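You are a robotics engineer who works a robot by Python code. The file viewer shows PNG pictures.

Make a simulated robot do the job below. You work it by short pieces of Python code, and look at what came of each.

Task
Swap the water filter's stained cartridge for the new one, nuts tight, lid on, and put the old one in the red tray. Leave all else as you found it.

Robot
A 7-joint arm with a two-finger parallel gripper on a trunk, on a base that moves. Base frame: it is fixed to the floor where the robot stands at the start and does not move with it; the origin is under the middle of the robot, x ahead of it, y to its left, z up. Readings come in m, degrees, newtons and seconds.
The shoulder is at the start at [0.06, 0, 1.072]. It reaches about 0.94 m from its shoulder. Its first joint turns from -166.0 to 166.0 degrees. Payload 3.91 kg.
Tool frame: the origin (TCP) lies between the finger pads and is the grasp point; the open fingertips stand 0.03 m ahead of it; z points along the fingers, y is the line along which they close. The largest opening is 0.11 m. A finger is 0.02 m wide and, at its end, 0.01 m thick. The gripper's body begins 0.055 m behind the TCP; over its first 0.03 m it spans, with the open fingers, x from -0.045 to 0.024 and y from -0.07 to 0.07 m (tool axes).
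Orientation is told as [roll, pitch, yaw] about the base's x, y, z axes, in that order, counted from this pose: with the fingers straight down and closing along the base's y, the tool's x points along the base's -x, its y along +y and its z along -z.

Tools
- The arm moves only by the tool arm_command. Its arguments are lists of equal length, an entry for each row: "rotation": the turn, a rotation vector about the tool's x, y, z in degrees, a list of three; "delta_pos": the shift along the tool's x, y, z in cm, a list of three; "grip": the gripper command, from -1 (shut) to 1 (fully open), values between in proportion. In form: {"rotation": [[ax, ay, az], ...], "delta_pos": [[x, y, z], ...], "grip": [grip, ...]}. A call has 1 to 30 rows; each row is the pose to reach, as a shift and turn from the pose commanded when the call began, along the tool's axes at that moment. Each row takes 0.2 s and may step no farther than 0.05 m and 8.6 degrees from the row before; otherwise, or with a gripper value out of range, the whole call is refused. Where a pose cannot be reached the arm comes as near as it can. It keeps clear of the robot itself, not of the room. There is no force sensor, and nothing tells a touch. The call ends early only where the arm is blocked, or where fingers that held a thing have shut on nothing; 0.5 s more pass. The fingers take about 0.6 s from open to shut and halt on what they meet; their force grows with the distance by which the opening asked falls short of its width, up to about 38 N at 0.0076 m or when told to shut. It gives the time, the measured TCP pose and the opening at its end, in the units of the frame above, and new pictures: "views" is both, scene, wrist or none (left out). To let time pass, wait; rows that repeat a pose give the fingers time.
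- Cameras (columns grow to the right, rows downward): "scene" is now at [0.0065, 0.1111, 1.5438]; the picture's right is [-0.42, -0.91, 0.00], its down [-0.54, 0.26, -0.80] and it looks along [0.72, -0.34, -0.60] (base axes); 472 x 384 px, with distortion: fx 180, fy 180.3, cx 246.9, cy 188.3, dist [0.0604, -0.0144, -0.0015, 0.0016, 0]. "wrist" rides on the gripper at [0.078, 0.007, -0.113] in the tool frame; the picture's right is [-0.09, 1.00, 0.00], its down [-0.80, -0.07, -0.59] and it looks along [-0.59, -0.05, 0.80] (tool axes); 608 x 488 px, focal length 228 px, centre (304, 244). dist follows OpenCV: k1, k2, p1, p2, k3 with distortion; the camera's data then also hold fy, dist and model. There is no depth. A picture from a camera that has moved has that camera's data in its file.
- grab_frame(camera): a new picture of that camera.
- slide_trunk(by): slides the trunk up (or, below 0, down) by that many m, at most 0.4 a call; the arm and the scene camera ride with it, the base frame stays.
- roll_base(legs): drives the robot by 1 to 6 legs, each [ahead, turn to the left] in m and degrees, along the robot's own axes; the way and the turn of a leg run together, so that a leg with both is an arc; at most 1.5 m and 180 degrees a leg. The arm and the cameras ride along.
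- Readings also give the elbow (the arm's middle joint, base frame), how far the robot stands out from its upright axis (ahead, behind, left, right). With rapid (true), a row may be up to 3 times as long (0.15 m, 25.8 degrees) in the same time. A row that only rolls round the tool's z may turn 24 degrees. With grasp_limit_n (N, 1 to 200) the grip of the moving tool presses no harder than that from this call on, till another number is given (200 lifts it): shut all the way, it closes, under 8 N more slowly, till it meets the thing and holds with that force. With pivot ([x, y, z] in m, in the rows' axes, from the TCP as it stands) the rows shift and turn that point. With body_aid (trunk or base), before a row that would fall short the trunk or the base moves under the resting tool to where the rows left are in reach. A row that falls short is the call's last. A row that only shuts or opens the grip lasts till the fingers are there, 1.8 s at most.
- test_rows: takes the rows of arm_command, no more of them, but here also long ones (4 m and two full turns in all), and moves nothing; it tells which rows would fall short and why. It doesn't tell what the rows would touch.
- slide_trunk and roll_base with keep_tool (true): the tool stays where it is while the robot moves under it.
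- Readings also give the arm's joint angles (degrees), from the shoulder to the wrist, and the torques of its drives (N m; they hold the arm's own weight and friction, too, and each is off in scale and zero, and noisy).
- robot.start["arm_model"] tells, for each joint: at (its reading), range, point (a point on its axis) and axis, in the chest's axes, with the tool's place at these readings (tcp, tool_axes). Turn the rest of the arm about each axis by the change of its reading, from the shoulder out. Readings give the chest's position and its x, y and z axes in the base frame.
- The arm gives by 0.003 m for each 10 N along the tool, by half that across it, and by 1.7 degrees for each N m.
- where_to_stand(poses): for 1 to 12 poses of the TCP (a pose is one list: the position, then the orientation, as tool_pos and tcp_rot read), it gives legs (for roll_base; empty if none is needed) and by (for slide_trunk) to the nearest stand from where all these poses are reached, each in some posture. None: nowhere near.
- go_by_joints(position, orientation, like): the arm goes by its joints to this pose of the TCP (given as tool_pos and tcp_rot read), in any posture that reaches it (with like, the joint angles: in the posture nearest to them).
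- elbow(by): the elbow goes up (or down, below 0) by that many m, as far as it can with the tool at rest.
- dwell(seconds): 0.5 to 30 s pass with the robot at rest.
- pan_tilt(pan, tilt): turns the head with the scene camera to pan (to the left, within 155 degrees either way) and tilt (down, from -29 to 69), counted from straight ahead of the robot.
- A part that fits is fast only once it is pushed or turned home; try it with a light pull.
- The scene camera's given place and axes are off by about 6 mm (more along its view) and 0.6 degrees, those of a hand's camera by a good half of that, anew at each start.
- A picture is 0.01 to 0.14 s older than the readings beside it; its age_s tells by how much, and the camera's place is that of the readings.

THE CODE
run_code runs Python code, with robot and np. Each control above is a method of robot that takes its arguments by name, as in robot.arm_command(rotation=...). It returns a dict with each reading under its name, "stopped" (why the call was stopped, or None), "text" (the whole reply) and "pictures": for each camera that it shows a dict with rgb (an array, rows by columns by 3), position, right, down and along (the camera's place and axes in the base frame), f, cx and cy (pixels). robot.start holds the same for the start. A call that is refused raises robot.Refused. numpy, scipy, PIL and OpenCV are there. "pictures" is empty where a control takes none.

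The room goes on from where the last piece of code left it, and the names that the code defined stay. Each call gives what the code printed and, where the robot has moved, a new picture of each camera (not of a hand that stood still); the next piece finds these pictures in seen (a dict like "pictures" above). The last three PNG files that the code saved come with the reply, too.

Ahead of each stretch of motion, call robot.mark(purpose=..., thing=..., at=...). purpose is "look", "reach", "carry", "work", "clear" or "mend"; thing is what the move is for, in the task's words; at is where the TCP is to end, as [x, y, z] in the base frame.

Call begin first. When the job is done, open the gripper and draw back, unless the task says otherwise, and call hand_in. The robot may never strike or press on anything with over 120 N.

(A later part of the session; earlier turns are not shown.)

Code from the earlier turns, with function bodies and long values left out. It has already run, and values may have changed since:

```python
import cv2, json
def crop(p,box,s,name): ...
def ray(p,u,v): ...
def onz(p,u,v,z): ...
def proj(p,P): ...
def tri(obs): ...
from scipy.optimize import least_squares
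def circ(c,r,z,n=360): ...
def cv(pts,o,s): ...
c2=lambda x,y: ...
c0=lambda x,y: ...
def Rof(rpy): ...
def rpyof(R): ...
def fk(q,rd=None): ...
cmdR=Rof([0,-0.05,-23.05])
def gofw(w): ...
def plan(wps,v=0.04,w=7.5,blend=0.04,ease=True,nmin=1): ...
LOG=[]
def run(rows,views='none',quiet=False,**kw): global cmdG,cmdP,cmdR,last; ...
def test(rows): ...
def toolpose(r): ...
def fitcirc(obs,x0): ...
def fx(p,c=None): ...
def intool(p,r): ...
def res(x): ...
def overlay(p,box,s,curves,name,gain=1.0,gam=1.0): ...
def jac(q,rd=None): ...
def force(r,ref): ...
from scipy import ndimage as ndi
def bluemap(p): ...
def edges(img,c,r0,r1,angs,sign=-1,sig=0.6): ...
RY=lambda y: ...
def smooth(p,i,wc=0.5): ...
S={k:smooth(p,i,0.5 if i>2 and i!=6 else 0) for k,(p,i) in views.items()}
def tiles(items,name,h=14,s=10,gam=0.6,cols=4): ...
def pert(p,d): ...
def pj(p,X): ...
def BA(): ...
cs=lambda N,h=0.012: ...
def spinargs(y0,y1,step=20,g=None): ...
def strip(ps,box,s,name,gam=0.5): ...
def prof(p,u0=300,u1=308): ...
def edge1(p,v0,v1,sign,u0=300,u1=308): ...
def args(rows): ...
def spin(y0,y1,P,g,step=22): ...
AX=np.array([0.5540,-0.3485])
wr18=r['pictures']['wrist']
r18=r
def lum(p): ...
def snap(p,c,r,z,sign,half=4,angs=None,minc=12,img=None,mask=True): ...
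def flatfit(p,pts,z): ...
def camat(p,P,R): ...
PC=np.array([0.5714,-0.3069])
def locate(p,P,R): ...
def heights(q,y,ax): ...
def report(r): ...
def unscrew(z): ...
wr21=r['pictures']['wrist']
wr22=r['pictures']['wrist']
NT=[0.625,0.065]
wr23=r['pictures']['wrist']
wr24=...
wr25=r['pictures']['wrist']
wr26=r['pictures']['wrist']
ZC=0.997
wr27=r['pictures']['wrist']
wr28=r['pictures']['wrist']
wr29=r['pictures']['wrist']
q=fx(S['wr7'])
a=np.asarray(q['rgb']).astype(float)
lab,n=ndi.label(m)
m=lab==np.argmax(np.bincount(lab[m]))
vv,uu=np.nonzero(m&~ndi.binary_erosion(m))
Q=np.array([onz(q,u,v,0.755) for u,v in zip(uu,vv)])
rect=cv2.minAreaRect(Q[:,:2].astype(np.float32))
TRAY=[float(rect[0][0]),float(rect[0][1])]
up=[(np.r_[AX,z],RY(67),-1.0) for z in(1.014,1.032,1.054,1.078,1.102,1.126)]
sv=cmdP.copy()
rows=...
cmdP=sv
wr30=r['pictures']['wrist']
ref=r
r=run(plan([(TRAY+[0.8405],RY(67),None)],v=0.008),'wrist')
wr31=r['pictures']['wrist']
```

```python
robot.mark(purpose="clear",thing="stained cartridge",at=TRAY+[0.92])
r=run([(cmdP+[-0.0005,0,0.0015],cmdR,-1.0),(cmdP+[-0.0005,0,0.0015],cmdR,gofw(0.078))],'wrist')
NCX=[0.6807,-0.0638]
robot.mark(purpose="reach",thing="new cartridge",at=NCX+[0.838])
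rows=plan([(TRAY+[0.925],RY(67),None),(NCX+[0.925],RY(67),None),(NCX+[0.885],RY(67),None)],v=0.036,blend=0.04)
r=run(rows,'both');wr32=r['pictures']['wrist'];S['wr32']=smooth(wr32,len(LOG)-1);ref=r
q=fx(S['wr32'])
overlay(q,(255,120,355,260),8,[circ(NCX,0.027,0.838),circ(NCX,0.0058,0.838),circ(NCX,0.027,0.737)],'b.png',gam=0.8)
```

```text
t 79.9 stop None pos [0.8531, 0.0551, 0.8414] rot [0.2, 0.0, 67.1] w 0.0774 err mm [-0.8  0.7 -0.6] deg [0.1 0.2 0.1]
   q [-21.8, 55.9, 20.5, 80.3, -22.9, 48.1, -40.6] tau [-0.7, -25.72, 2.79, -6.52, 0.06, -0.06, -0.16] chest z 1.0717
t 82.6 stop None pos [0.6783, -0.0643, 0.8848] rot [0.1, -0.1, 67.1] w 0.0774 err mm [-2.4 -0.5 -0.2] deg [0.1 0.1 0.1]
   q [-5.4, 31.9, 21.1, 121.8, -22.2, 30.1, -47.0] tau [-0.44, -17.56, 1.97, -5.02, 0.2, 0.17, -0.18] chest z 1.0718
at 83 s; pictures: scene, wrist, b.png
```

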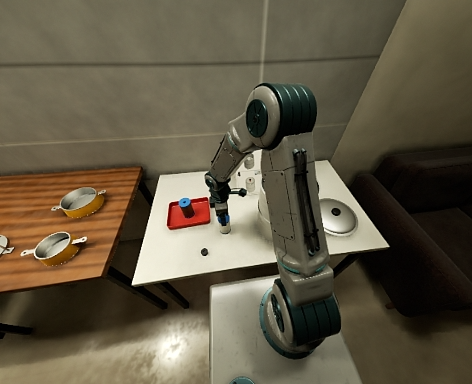

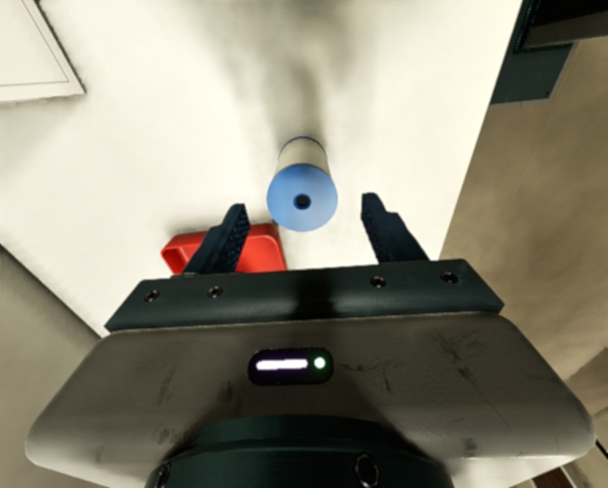

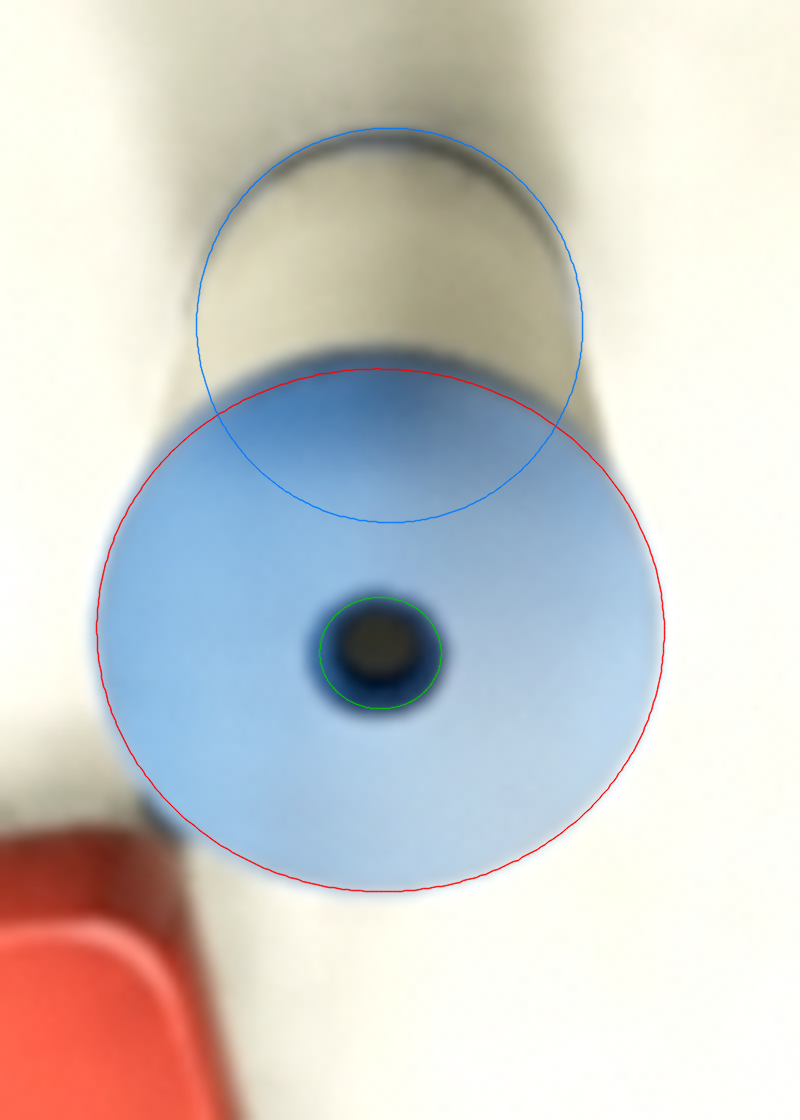

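```python
r=run(plan([([0.6820,-0.0640,0.838],RY(67),gofw(0.068))],v=0.018),'wrist');wr33=r['pictures']['wrist'];ref=r
def cartpose(p,name=None,zt=0.0):
    """cartridge circles in the frame of a hand at the origin, yaw 0"""
    q=camat(p,np.zeros(3),RY(0))
    h=flatfit(q,snap(q,[0,0],0.0065,zt,1,half=4,angs=np.arange(0,360,10),mask=False,minc=4),zt)[0]
    a=np.asarray(p['rgb']).astype(float)
    b=snap(q,[0,0],0.027,zt-0.1,1,half=4,angs=np.arange(120,241,6),mask=False,minc=4)
    Q=np.array([onz(q,u,v,zt-0.1) for u,v in b]);f=least_squares(lambda x:(np.linalg.norm(Q[:,:2]-x,axis=1)-0.027)*1000,[0,0],loss='soft_l1',f_scale=0.3)
    print('hole mm',h*1000,'bottom mm',f.x*1000,len(b))
    if name: overlay(q,(250,135,360,275),8,[circ(h,h[2],zt),circ(h,0.027,zt),circ(f.x,0.027,zt-0.1)],name,gam=0.7)
for p in(wr27,wr28,wr29,wr30,wr31):cartpose(p)
cartpose(wr33,'a.png');cartpose(wr30,'b.png')
```

```text
t 83.8 stop None pos [0.6803, -0.0634, 0.8381] rot [0.2, 0.0, 67.1] w 0.0697 err mm [-1.7  0.6  0.1] deg [0.1 0.2 0.1]
   q [-9.0, 38.0, 16.9, 121.3, -25.7, 24.3, -43.9] tau [-0.21, -18.83, 2.01, -3.82, 0.16, -0.09, -0.23] chest z 1.0718
hole mm [ 0.531  -0.9349  6.8763] bottom mm [ 0.4158 -0.9739] 21
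hole mm [ 0.3025 -0.0913  6.6875] bottom mm [ 0.5077 -0.4524] 21
hole mm [ 0.6255 -0.1563  6.8456] bottom mm [ 0.5201 -0.4711] 21
hole mm [ 0.6588 -0.1622  6.7606] bottom mm [1.4959 0.2971] 13
hole mm [ 0.7139 -0.1646  6.7436] bottom mm [0.8966 0.2594] 18
hole mm [0.5599 0.1574 6.8138] bottom mm [-0.1843 -0.6422] 21
hole mm [ 0.6588 -0.1622  6.7606] bottom mm [1.4959 0.2971] 13
at 84 s; pictures: scene, wrist, a.png, b.png
```

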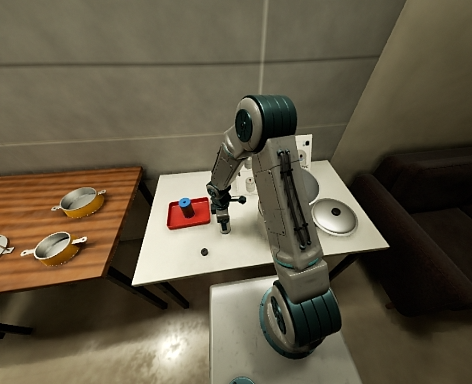

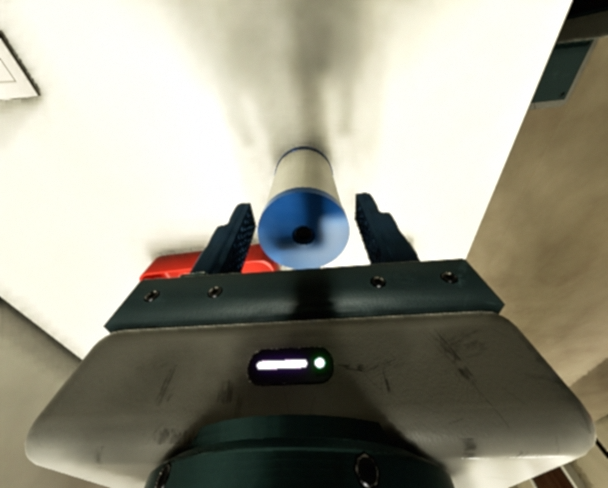

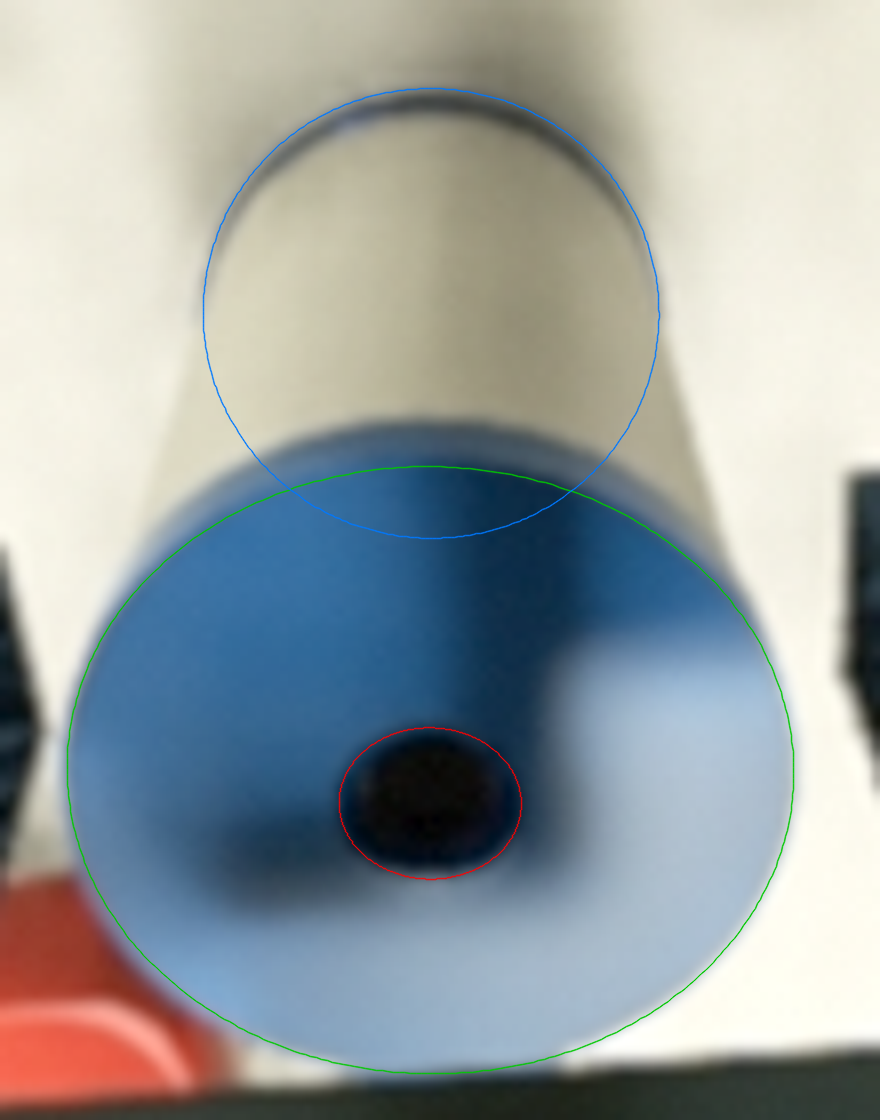

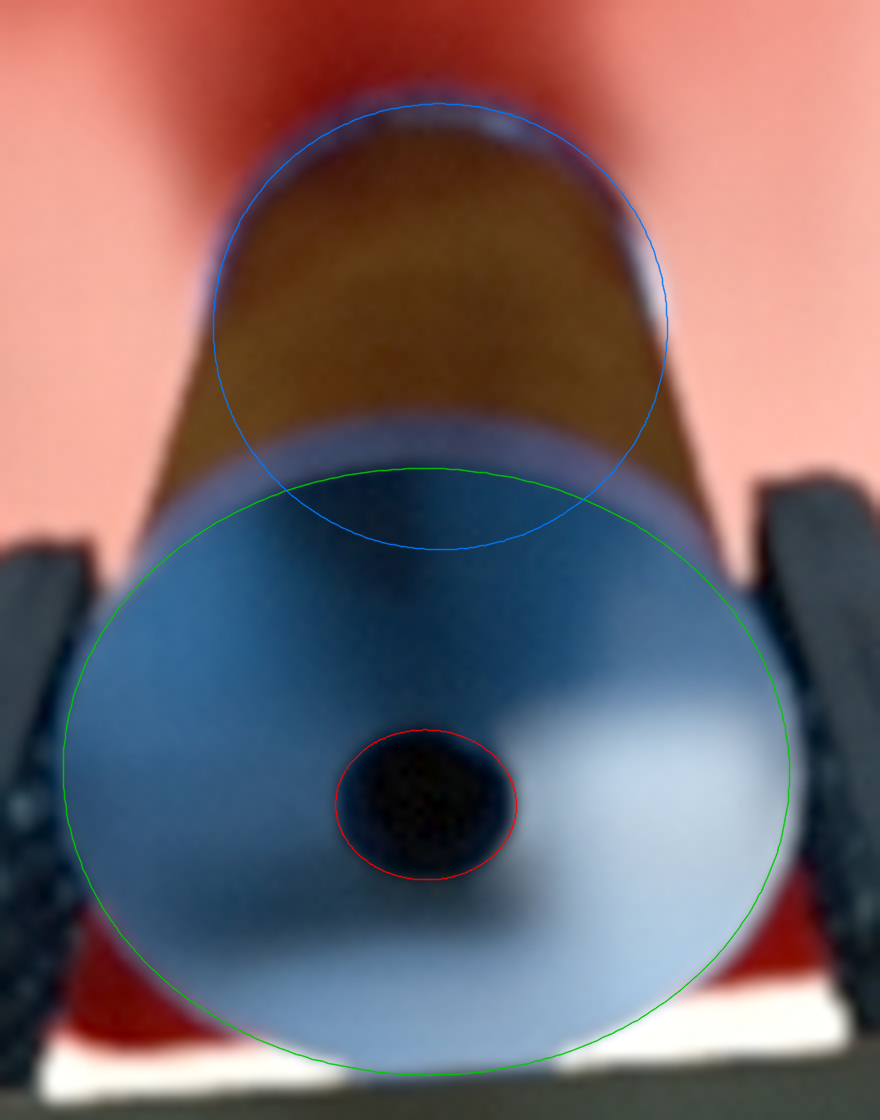

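```python
r=run([(cmdP.copy(),cmdR,-1.0)],'wrist');wr34=r['pictures']['wrist'];cartpose(wr34)
assert 0.05<r['width']<0.058
AXC=AX+[0.0002,0.0002]
robot.mark(purpose="carry",thing="new cartridge",at=[*AXC,ZC])
rows=plan([([0.682,-0.064,1.0],RY(67),None),([0.67,-0.09,1.19],RY(67),None),([*AXC,1.18],RY(67),None),([*AXC,1.122],RY(67),None)],v=0.04,blend=0.06)
print([ (round(float(np.hypot(*(p[:2]-PC))),3),round(float(p[2]),3)) for p,_,_ in rows])
r=run(rows,'both');wr35=r['pictures']['wrist'];sc35=r['pictures']['scene'];ref=r;cartpose(wr35)
print(locate(wr35,cmdP,cmdR)[0],'old:',locate(wr26,np.r_[AX,1.06],cmdR)[0],locate(wr28,np.r_[AX,ZC],cmdR)[0],locate(wr29,np.r_[AX,ZC+.007],cmdR)[0])
crop(sc35,(255,130,335,215),10,'a.png')
```

```text
t 84.7 stop None pos [0.6803, -0.0633, 0.838] rot [0.2, 0.0, 67.1] w 0.0529 err mm [-1.7  0.7  0. ] deg [0.1 0.2 0.1]
   q [-9.0, 38.0, 16.9, 121.3, -25.8, 24.3, -43.8] tau [0.18, -18.46, 1.72, -4.25, 0.15, -0.06, -0.32] chest z 1.0718
hole mm [ 0.4651 -0.0284  6.7427] bottom mm [-0.2529 -0.774 ] 21
[(0.267, 0.857), (0.267, 0.896), (0.267, 0.935), (0.266, 0.973), (0.264, 1.012), (0.259, 1.05), (0.254, 1.088), (0.248, 1.126), (0.238, 1.16), (0.218, 1.18), (0.187, 1.188), (0.148, 1.187), (0.11, 1.185), (0.071, 1.184), (0.032, 1.183), (0.006, 1.181), (0.038, 1.173), (0.045, 1.141), (0.045, 1.122)]
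t 88.9 stop None pos [0.5534, -0.3491, 1.1206] rot [0.2, 0.0, 67.1] w 0.0529 err mm [-0.8 -0.8 -1.4] deg [0.1 0.2 0.1]
   q [28.6, 6.5, 8.5, 109.5, -1.3, 64.3, -109.6] tau [-0.05, -13.72, 0.37, -8.95, 0.16, 0.11, -0.3] chest z 1.0718
hole mm [ 0.5937 -0.0186  6.4603] bottom mm [ 0.1915 -0.6561] 21
[ 0.5528 -0.3486  1.1218] old: [ 0.5524 -0.3481  1.0595] [ 0.5536 -0.3477  0.9963] [ 0.5538 -0.3477  1.0041]
at 89 s; pictures: scene, wrist, a.png
```

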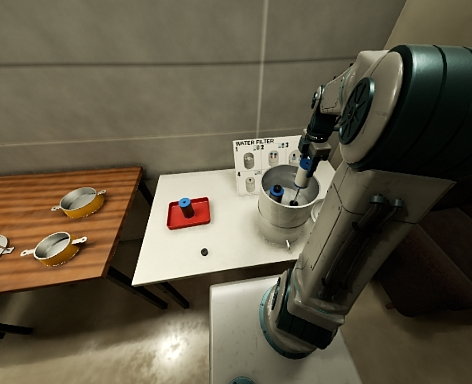

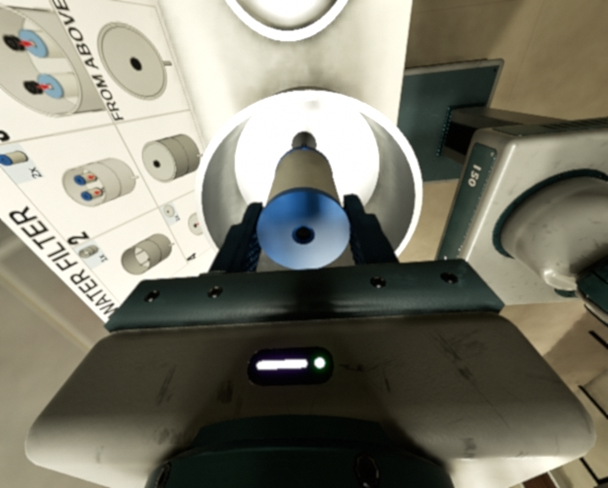

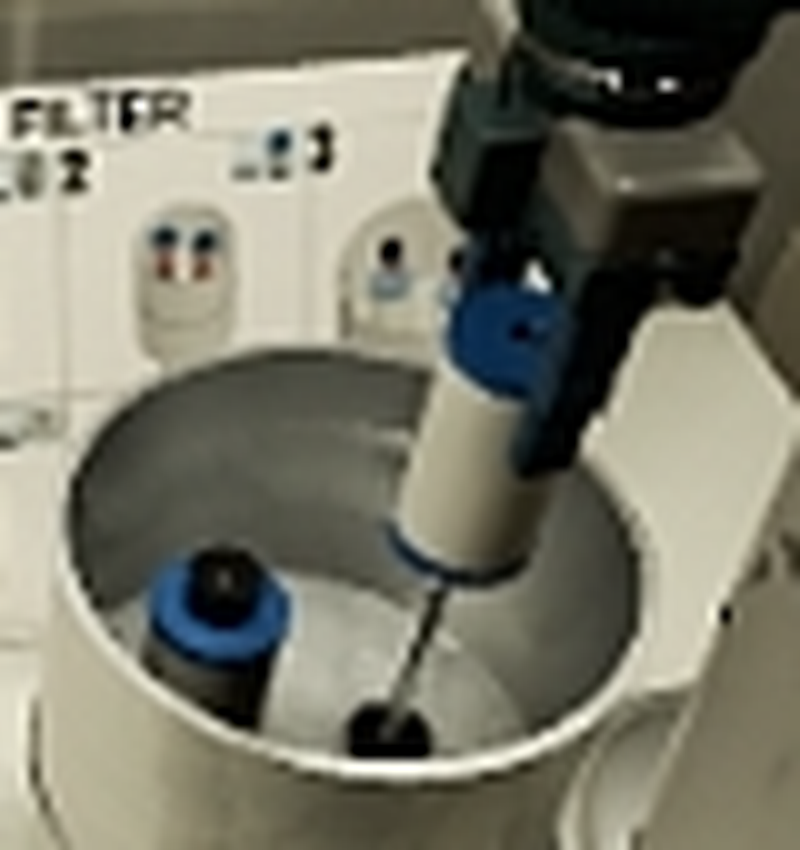

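```python
AXC=AXC+[0.0005,0.0009]
r=run([(np.r_[AXC,z],RY(67),-1.0) for z in(1.119,1.115,1.111,1.107,1.103)],'both');F=force(r,ref);print(F);wr36=r['pictures']['wrist'];cartpose(wr36);print(locate(wr36,cmdP,cmdR)[0])
crop(r['pictures']['scene'],(255,130,335,215),10,'a.png')
```

```text
t 90.4 stop None pos [0.5531, -0.3471, 1.1026] rot [0.2, 0.0, 67.1] w 0.0529 err mm [-1.6  0.3 -0.4] deg [0.1 0.2 0.1]
   q [28.4, 7.2, 8.5, 111.7, -1.4, 61.3, -109.3] tau [0.07, -12.95, 0.43, -9.14, 0.15, 0.09, -0.2] chest z 1.0718
[-0.1073  0.1904  0.2605]
hole mm [ 0.5884 -0.0038  6.4659] bottom mm [ 0.2902 -0.6588] 19
[ 0.5525 -0.3468  1.1035]
at 90 s; pictures: scene, wrist, a.png
```

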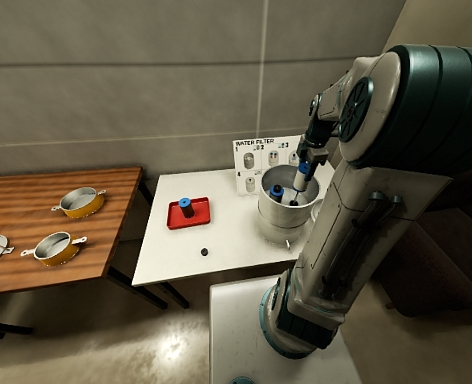

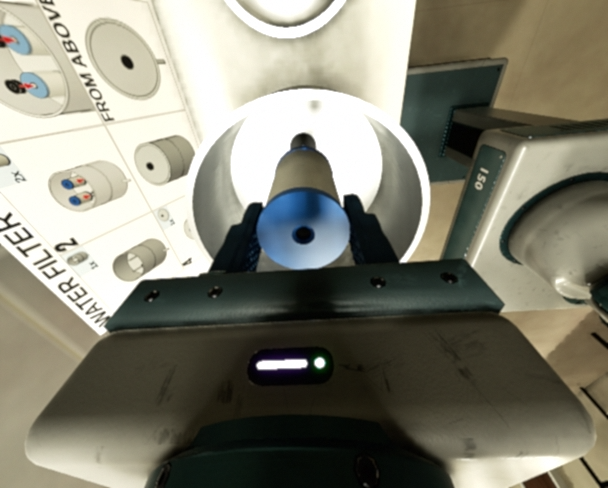

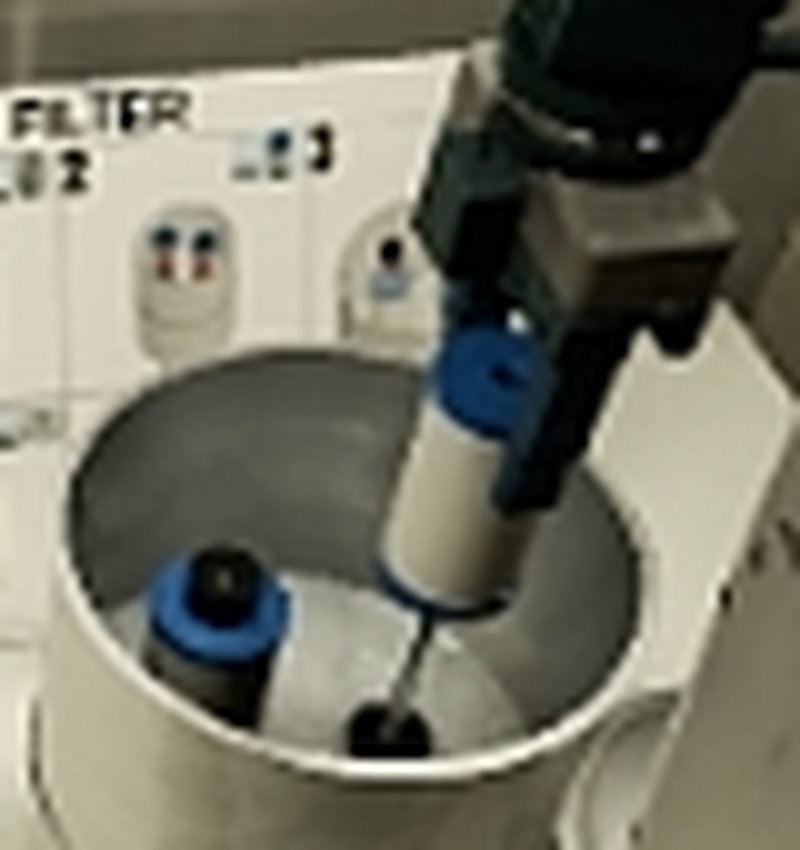

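```python
AXC=AXC+[0.0003,-0.0006]
r=run([(np.r_[AXC,z],RY(67),-1.0) for z in(1.097,1.089)],'none');F=force(r,ref);print(F)
if r['tool_pos'][2]<1.091 and not r['stopped']:
    r=run([(np.r_[AXC,z],RY(67),-1.0) for z in(1.079,1.065,1.05,1.035,1.022,1.012,1.005,1.000,0.996,0.9935)],'both');print(force(r,LOG[[i for i,l in enumerate(LOG) if l[2]['clock']==70.7][0]][2]))
wr37=r['pictures']['wrist'];cartpose(wr37);print(locate(wr37,np.array(r['tool_pos']),cmdR)[0])
strip([wr28,wr37],(240,130,370,290),5,'a.png',gam=0.6)
```

```text
t 91.2 stop None pos [0.5553, -0.3471, 1.0885] rot [0.2, 0.0, 67.1] w 0.0529 err mm [ 0.3  0.9 -0.5] deg [0.1 0.2 0.1]
   q [28.3, 8.3, 8.5, 112.9, -1.6, 59.0, -109.1] tau [-0.18, -14.2, 0.36, -8.6, 0.21, -0.06, -0.27] chest z 1.0718
[-0.6546  0.2818  0.9639]
t 93.4 stop None pos [0.5533, -0.3482, 0.9961] rot [0.2, 0.0, 67.1] w 0.0529 err mm [-1.7 -0.2  2.6] deg [0.1 0.2 0.1]
   q [31.2, 16.3, 12.1, 120.1, -5.1, 44.2, -105.9] tau [0.0, -12.31, 0.91, -5.11, 0.29, -0.27, -0.26] chest z 1.0723
[-1.018   0.4899  7.4164]
hole mm [ 0.2463 -0.151   6.9161] bottom mm [ 0.0899 -0.5226] 21
[ 0.5539 -0.3471  0.9959]
at 93 s; pictures: scene, wrist, a.png
```

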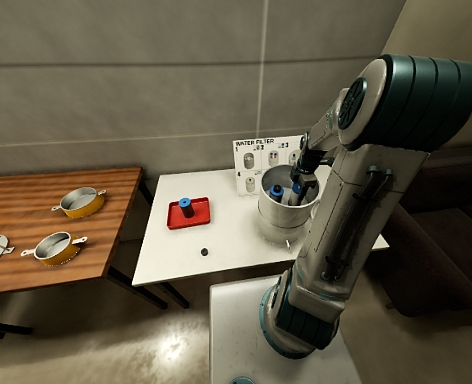

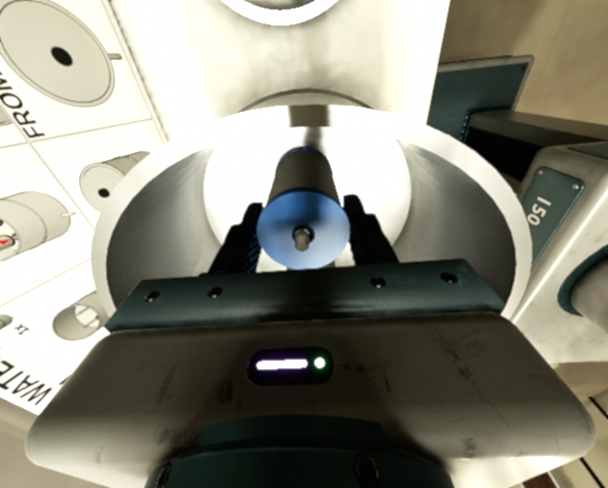

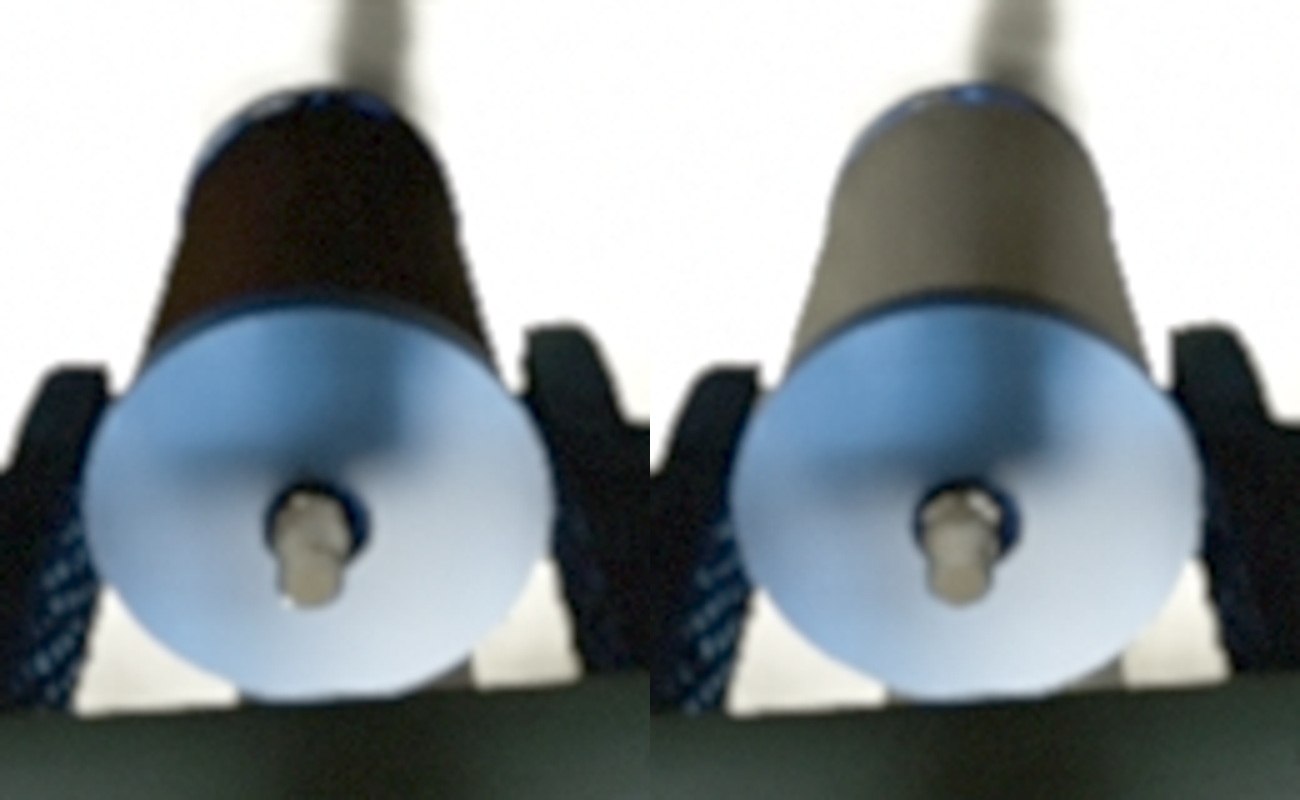

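```python
AXC=AXC+[0.0007,-0.0003]
robot.mark(purpose="clear",thing="new cartridge",at=[*AXC,1.11])
r=run([(np.r_[AXC,0.996],RY(67),-1.0),(np.r_[AXC,0.996],RY(67),gofw(0.072))],'wrist');wr38=r['pictures']['wrist'];cartpose(wr38);print(locate(wr38,np.array(r['tool_pos']),cmdR)[0])
robot.mark(purpose="reach",thing="nut",at=NT+[0.7695])
rows=plan([([*AXC,1.115],RY(67),None),([0.615,0.03,1.11],RY(67),gofw(0.055)),(NT+[0.90],RY(67),gofw(0.048)),(NT+[0.795],RY(67),gofw(0.045))],v=0.044,blend=0.055)
rows+=[(np.r_[NT,z],RY(67),gofw(0.045)) for z in(0.779,0.7695)]
r=run(rows,'both');wr39=r['pictures']['wrist'];ref=r
def nutpose(p,zt=-0.0158,name=None,c=[0,0]):
    q=camat(p,np.zeros(3),RY(0))
    pts=snap(q,c,0.004,zt,1,half=3.5,angs=np.arange(0,360,15),mask=False,minc=1.5);h=flatfit(q,pts,zt)[0]
    print('nut hole mm',h*1000,len(pts),'near',edge1(p,184,196,-1),'far',edge1(p,232,245,1));return h
for p in(wr23,wr24,wr25,wr39):nutpose(p)
strip([wr25,wr39],(260,150,350,260),7,'a.png',gam=0.8)
strip([wr27,wr38],(240,130,370,290),5,'b.png',gam=0.6)
```

```text
t 94.3 stop None pos [0.5555, -0.3483, 0.995] rot [0.2, 0.0, 67.1] w 0.0723 err mm [-0.2  0.  -1. ] deg [0.1 0.2 0.1]
   q [31.1, 16.4, 12.1, 120.0, -5.1, 44.2, -105.9] tau [0.11, -15.01, 0.68, -6.77, 0.16, 0.06, -0.32] chest z 1.0721
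hole mm [0.5094 0.8148 6.8478] bottom mm [0.3744 0.414 ] 21
[ 0.5548 -0.3477  0.9954]
t 99.0 stop None pos [0.6231, 0.0655, 0.77] rot [0.3, 0.2, 67.3] w 0.045 err mm [-1.9  0.5  0.5] deg [-0.1  0.4  0.3]
   q [-31.5, 45.7, 12.4, 125.8, -43.2, 12.9, -7.5] tau [-0.34, -16.26, 1.47, -1.55, 0.14, -0.07, -0.2] chest z 1.0715
nut hole mm [ 0.002  -0.075   4.0641] 24 near 189.95 far 239.4
nut hole mm [ 0.1199 -0.1207  4.0244] 24 near 190.15 far 239.4
nut hole mm [-0.102  -0.136   4.1104] 24 near 189.95 far 239.4
nut hole mm [ 0.6744 -0.7444  4.2256] 24 near 191.2 far 240.35
at 99 s; pictures: scene, wrist, a.png, b.png
```

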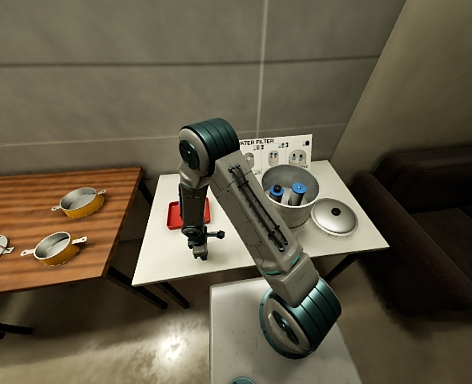

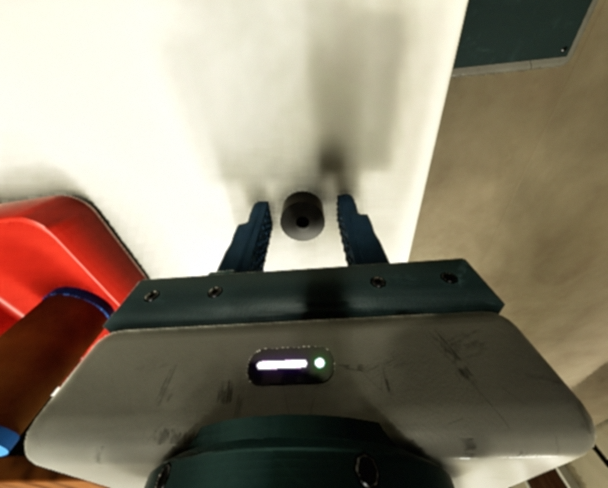

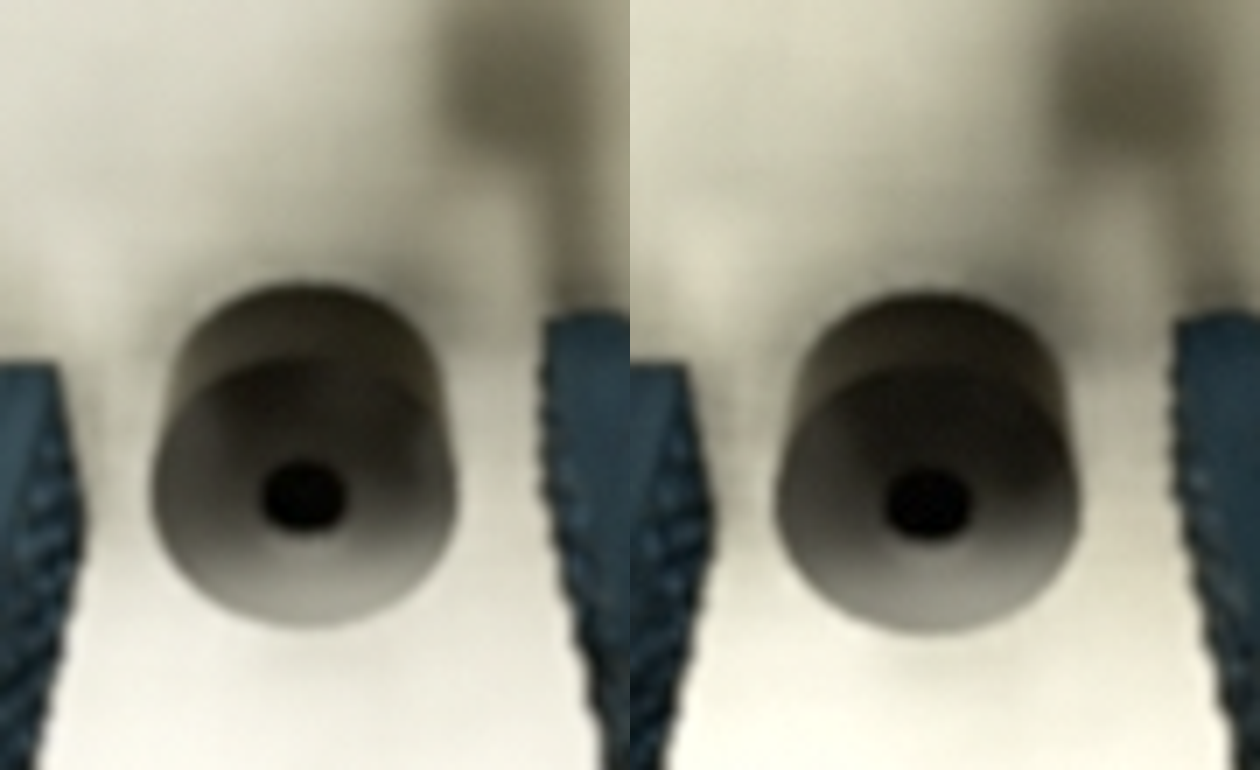

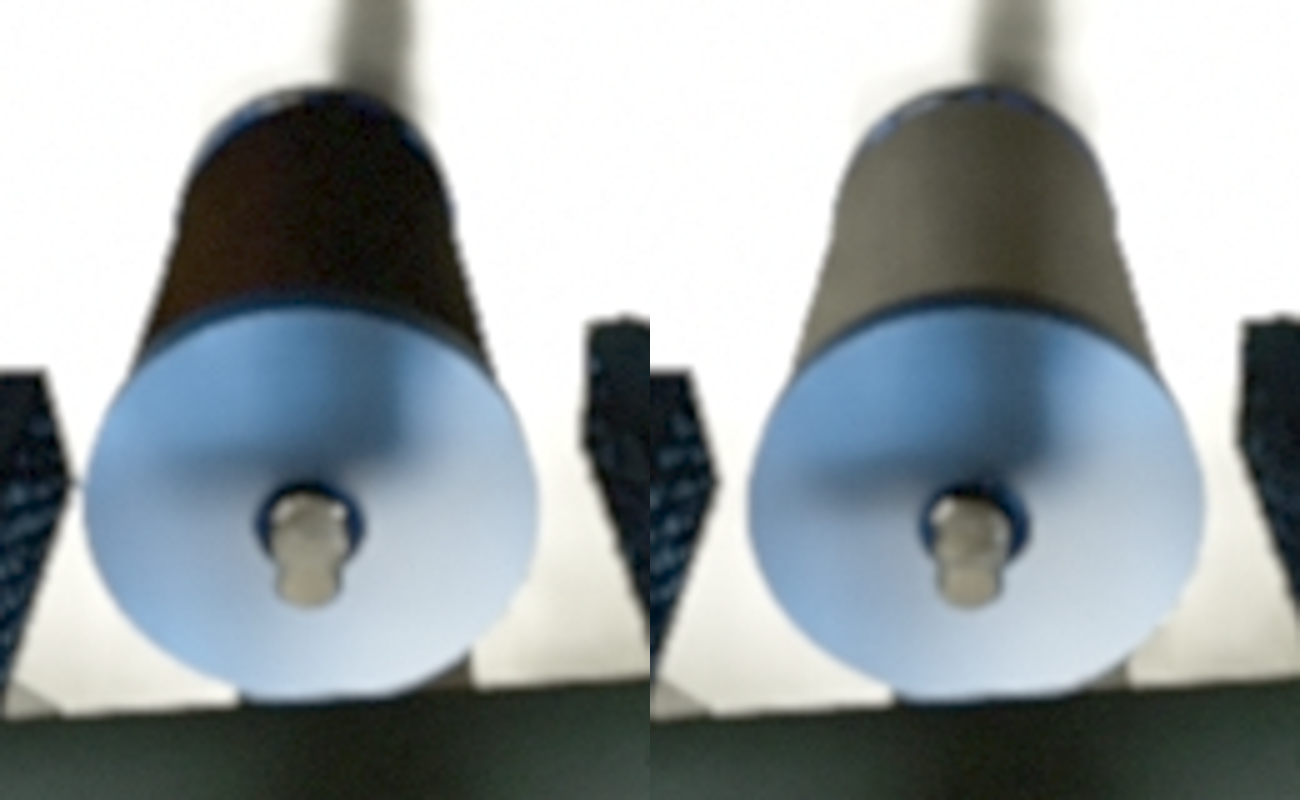

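```python
Pn=cmdP+[0.0009,0.0004,0]
r=run([(Pn,cmdR,gofw(0.036)),(Pn,cmdR,-1.0)],'wrist');wr40=r['pictures']['wrist'];nutpose(wr40)
assert 0.024<r['width']<0.031
AXN=np.array([0.5548,-0.3486])
robot.mark(purpose="carry",thing="nut",at=[*AXN,1.032])
rows=plan([(NT+[0.92],RY(67),None),([0.615,0.02,1.115],RY(85),None),([*AXN,1.105],RY(125),None),([*AXN,1.062],RY(125),None)],v=0.042,blend=0.06)
print([ (round(float(np.hypot(*(p[:2]-PC))),3),round(float(p[2]),3)) for p,_,_ in rows])
r=run(rows,'both');wr41=r['pictures']['wrist'];ref=r;nutpose(wr41)
print('now',locate(wr41,cmdP,cmdR)[0],'then',locate(wr22,cmdP,cmdR)[0])
strip([wr22,wr41],(260,120,350,260),7,'a.png')
```

```text
t 100.0 stop None pos [0.6234, 0.0665, 0.77] rot [0.1, -0.1, 67.3] w 0.0265 err mm [-2.5  1.1  0.5] deg [0.1 0.1 0.3]
   q [-32.0, 45.5, 12.0, 126.0, -43.4, 12.4, -7.2] tau [0.02, -16.87, 0.91, -2.37, 0.13, -0.06, -0.26] chest z 1.0713
nut hole mm [ 0.2099 -0.1749  4.1623] 24 near 190.3 far 239.7
[(0.376, 0.79), (0.376, 0.83), (0.376, 0.87), (0.373, 0.911), (0.368, 0.95), (0.359, 0.99), (0.35, 1.029), (0.34, 1.068), (0.323, 1.096), (0.295, 1.111), (0.257, 1.113), (0.216, 1.112), (0.176, 1.111), (0.136, 1.11), (0.095, 1.109), (0.055, 1.108), (0.017, 1.107), (0.028, 1.105), (0.045, 1.082), (0.045, 1.062)]
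t 104.5 stop None pos [0.5547, -0.3498, 1.062] rot [-0.1, -0.1, 125.0] w 0.0265 err mm [-0.1 -1.2  0. ] deg [ 0.1 -0.  -0. ]
   q [37.6, 10.7, 18.6, 115.2, -4.0, 54.8, -165.0] tau [-0.36, -13.45, 0.61, -7.51, 0.28, 0.08, -0.18] chest z 1.0716
nut hole mm [ 0.8525 -0.1998  4.0464] 10 near 190.05 far 239.25
now [ 0.5536 -0.3493  1.0619] then [ 0.5529 -0.3477  1.0615]
at 104 s; pictures: scene, wrist, a.png
```

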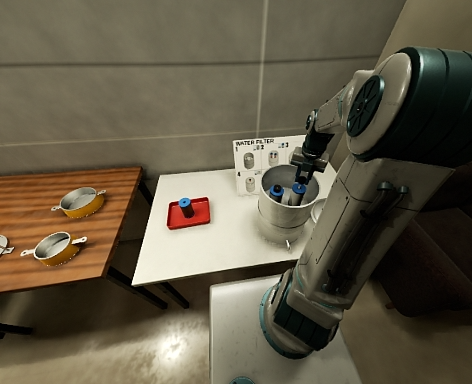

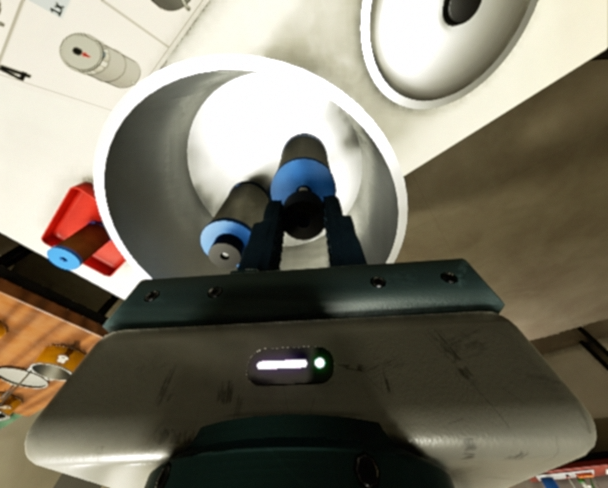

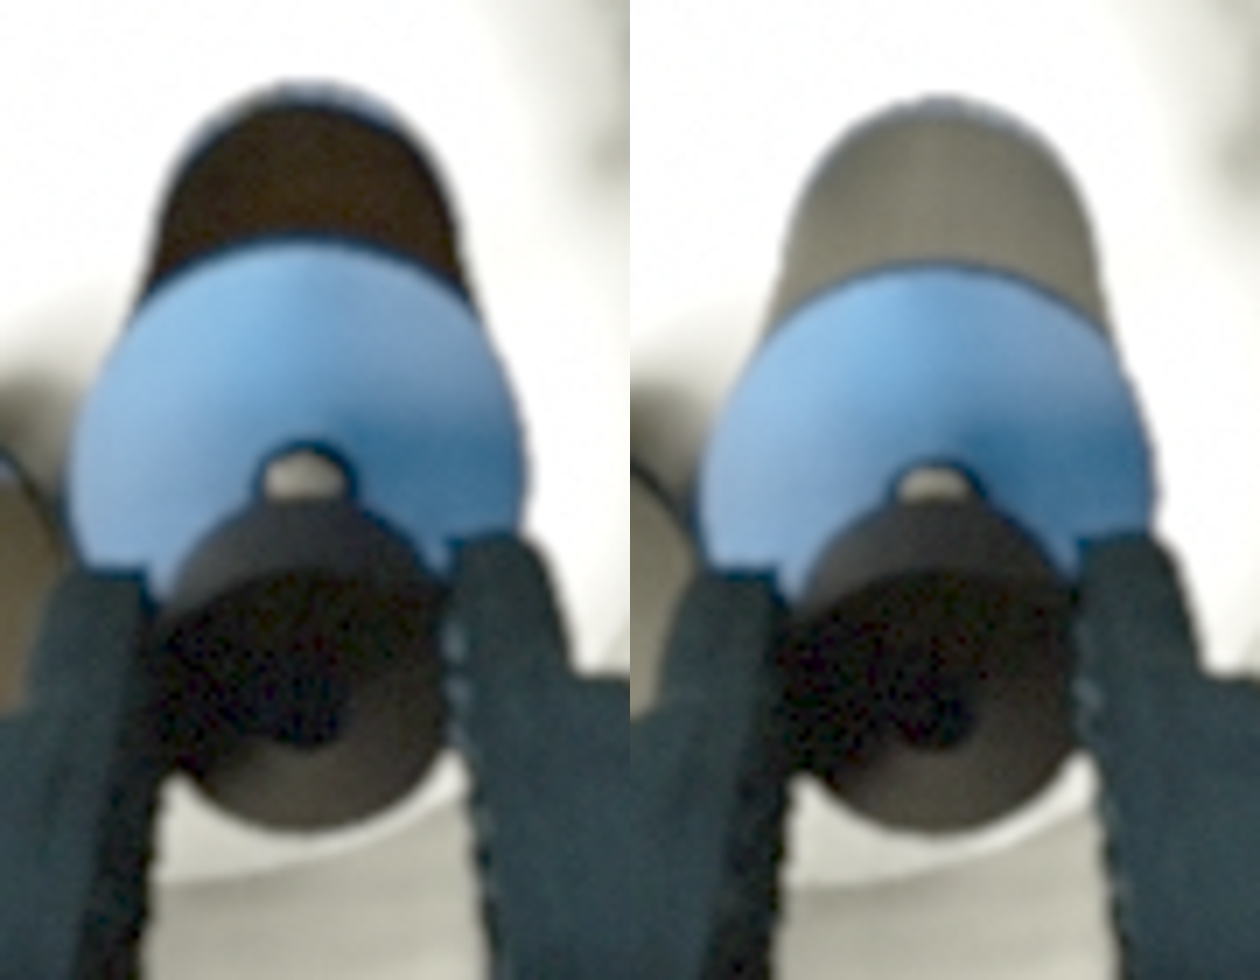

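```python
AXN=AXN+[-0.0004,0.0012]
r=run([(np.r_[AXN,z],RY(125),-1.0) for z in(1.055,1.049,1.046)],'wrist');wr42=r['pictures']['wrist'];ref=r
P_=locate(wr42,cmdP,cmdR)[0];d=np.array([0.5533,-0.3478])-P_[:2];print(P_,d)
if np.linalg.norm(d)<0.0015:
    AXN=AXN+0.8*d
    r=run([(np.r_[AXN,z],RY(125),-1.0) for z in(1.0445,1.042,1.039,1.036)],'wrist');wr43=r['pictures']['wrist'];print(force(r,ref));report(r)
    strip([wr21,wr42,wr43],(270,130,340,250),7,'a.png')
```

```text
t 105.3 stop None pos [0.5532, -0.348, 1.0456] rot [-0.2, -0.1, 125.0] w 0.0265 err mm [-1.2 -0.6 -0.4] deg [ 0.2 -0.1 -0. ]
   q [37.2, 11.8, 18.4, 116.8, -4.5, 52.1, -164.4] tau [-0.1, -13.69, 0.65, -6.56, 0.12, -0.1, -0.26] chest z 1.0716
[ 0.5533 -0.3471  1.0456] [-0.     -0.0007]
t 106.4 stop None pos [0.5535, -0.3475, 1.0354] rot [-0.1, -0.1, 124.9] w 0.0265 err mm [-0.9  0.5 -0.6] deg [ 0.1 -0.  -0.1]
   q [37.1, 12.8, 18.3, 117.6, -4.9, 50.5, -164.0] tau [-0.03, -13.71, 0.52, -7.03, 0.11, -0.03, -0.26] chest z 1.0716
[ 0.2952 -0.0261 -1.3273]
   by rim [ 0.5532 -0.3475  1.0352] 55 cap,nut lo,nut hi [1.0017 1.0051 1.0218]
at 106 s; pictures: scene, wrist, a.png
```

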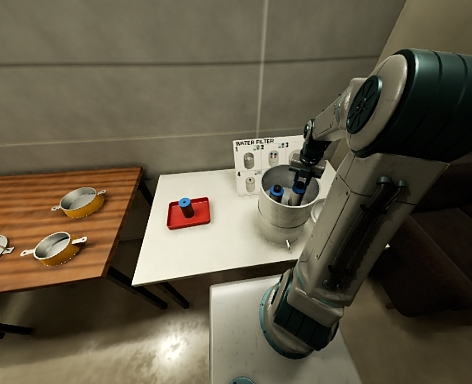

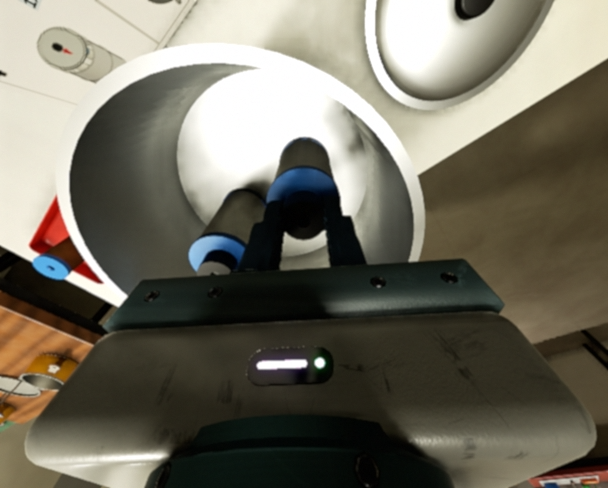

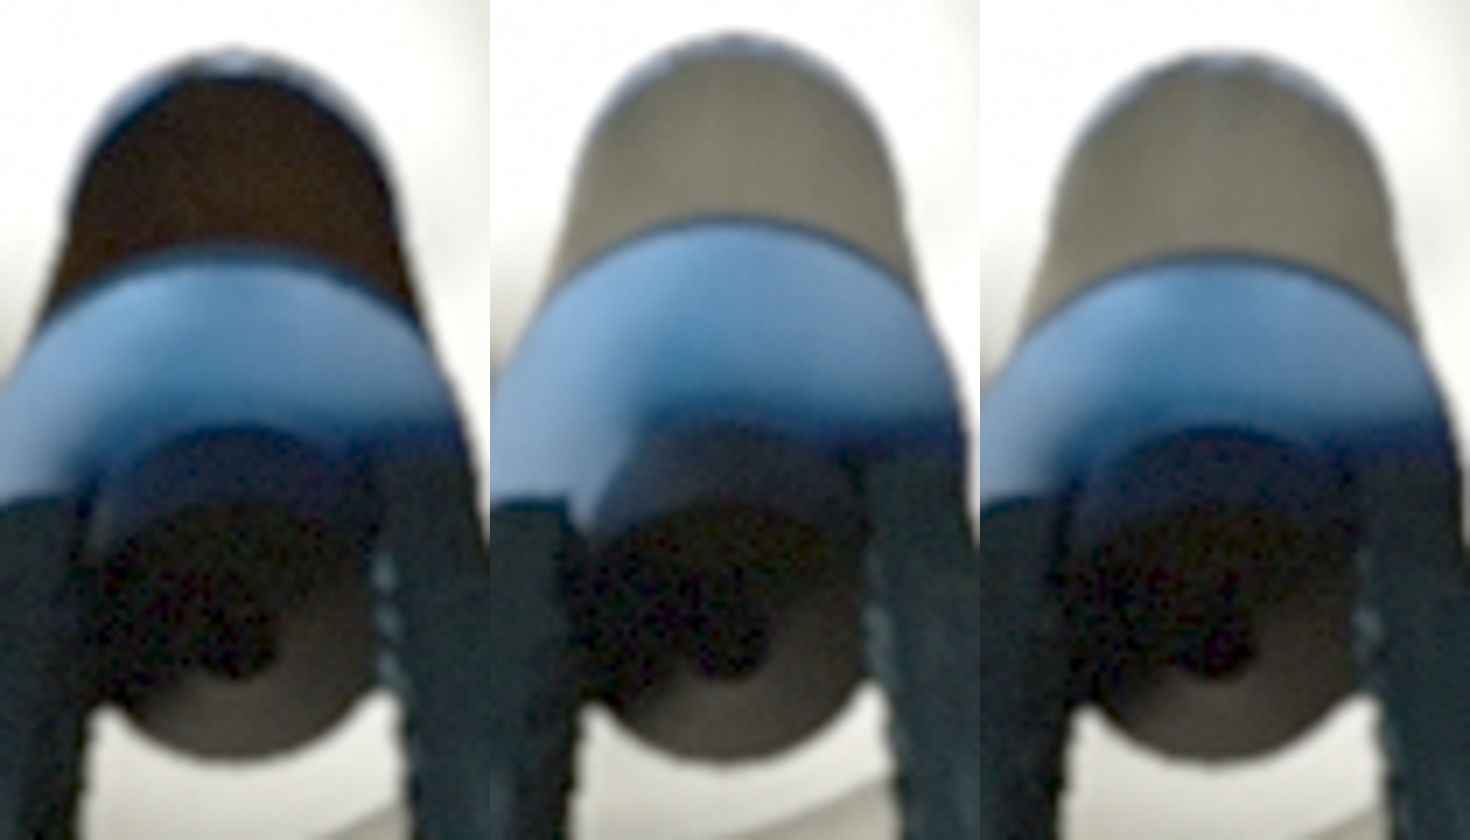

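```python
AXN=np.array([0.5545,-0.3484]);ref125=r
P=np.r_[AXN,1.029]
robot.mark(purpose="work",thing="nut",at=list(P))
r=run([(np.r_[AXN,1.032],RY(125),-1.0),(P,RY(125),-1.0)],'wrist');F=force(r,ref125);print(F);report(r);wr44=r['pictures']['wrist']
if F[2]>3:
    r=run(spin(125,-215,P,-1.0,20),'wrist');print(force(r,r18));report(r);wr45=r['pictures']['wrist']
    strip([wr44,wr18,wr45],(270,130,340,250),7,'a.png')
```

```text
t 107.1 stop None pos [0.5547, -0.3471, 1.033] rot [-0.1, 0.0, 124.9] w 0.0265 err mm [0.2 1.3 4. ] deg [ 0.1 -0.1 -0.1]
   q [37.0, 13.1, 18.2, 117.7, -5.2, 50.0, -163.8] tau [-0.56, -8.99, 0.56, -4.14, 0.01, -0.24, -0.22] chest z 1.0711
[-0.9097  0.5952 11.5568]
   by rim [ 0.5533 -0.3476  1.0326] 53 cap,nut lo,nut hi [1.0014 1.0018 1.0188]
t 111.1 stop None pos [0.5542, -0.3474, 1.0311] rot [-0.1, -0.1, 145.2] w 0.0266 err mm [-0.3  1.   2.1] deg [0.1 0.  0.2]
   q [-8.7, 14.8, -33.8, 117.7, 10.7, 50.6, 160.8] tau [0.18, -10.6, -1.29, -5.72, 0.12, 0.02, -0.2] chest z 1.0709
[0.5419 0.2429 4.2242]
   by rim [ 0.5529 -0.3478  1.0314] 65 cap,nut lo,nut hi [1.0016 1.0009 1.0177]
at 111 s; pictures: scene, wrist, a.png
```

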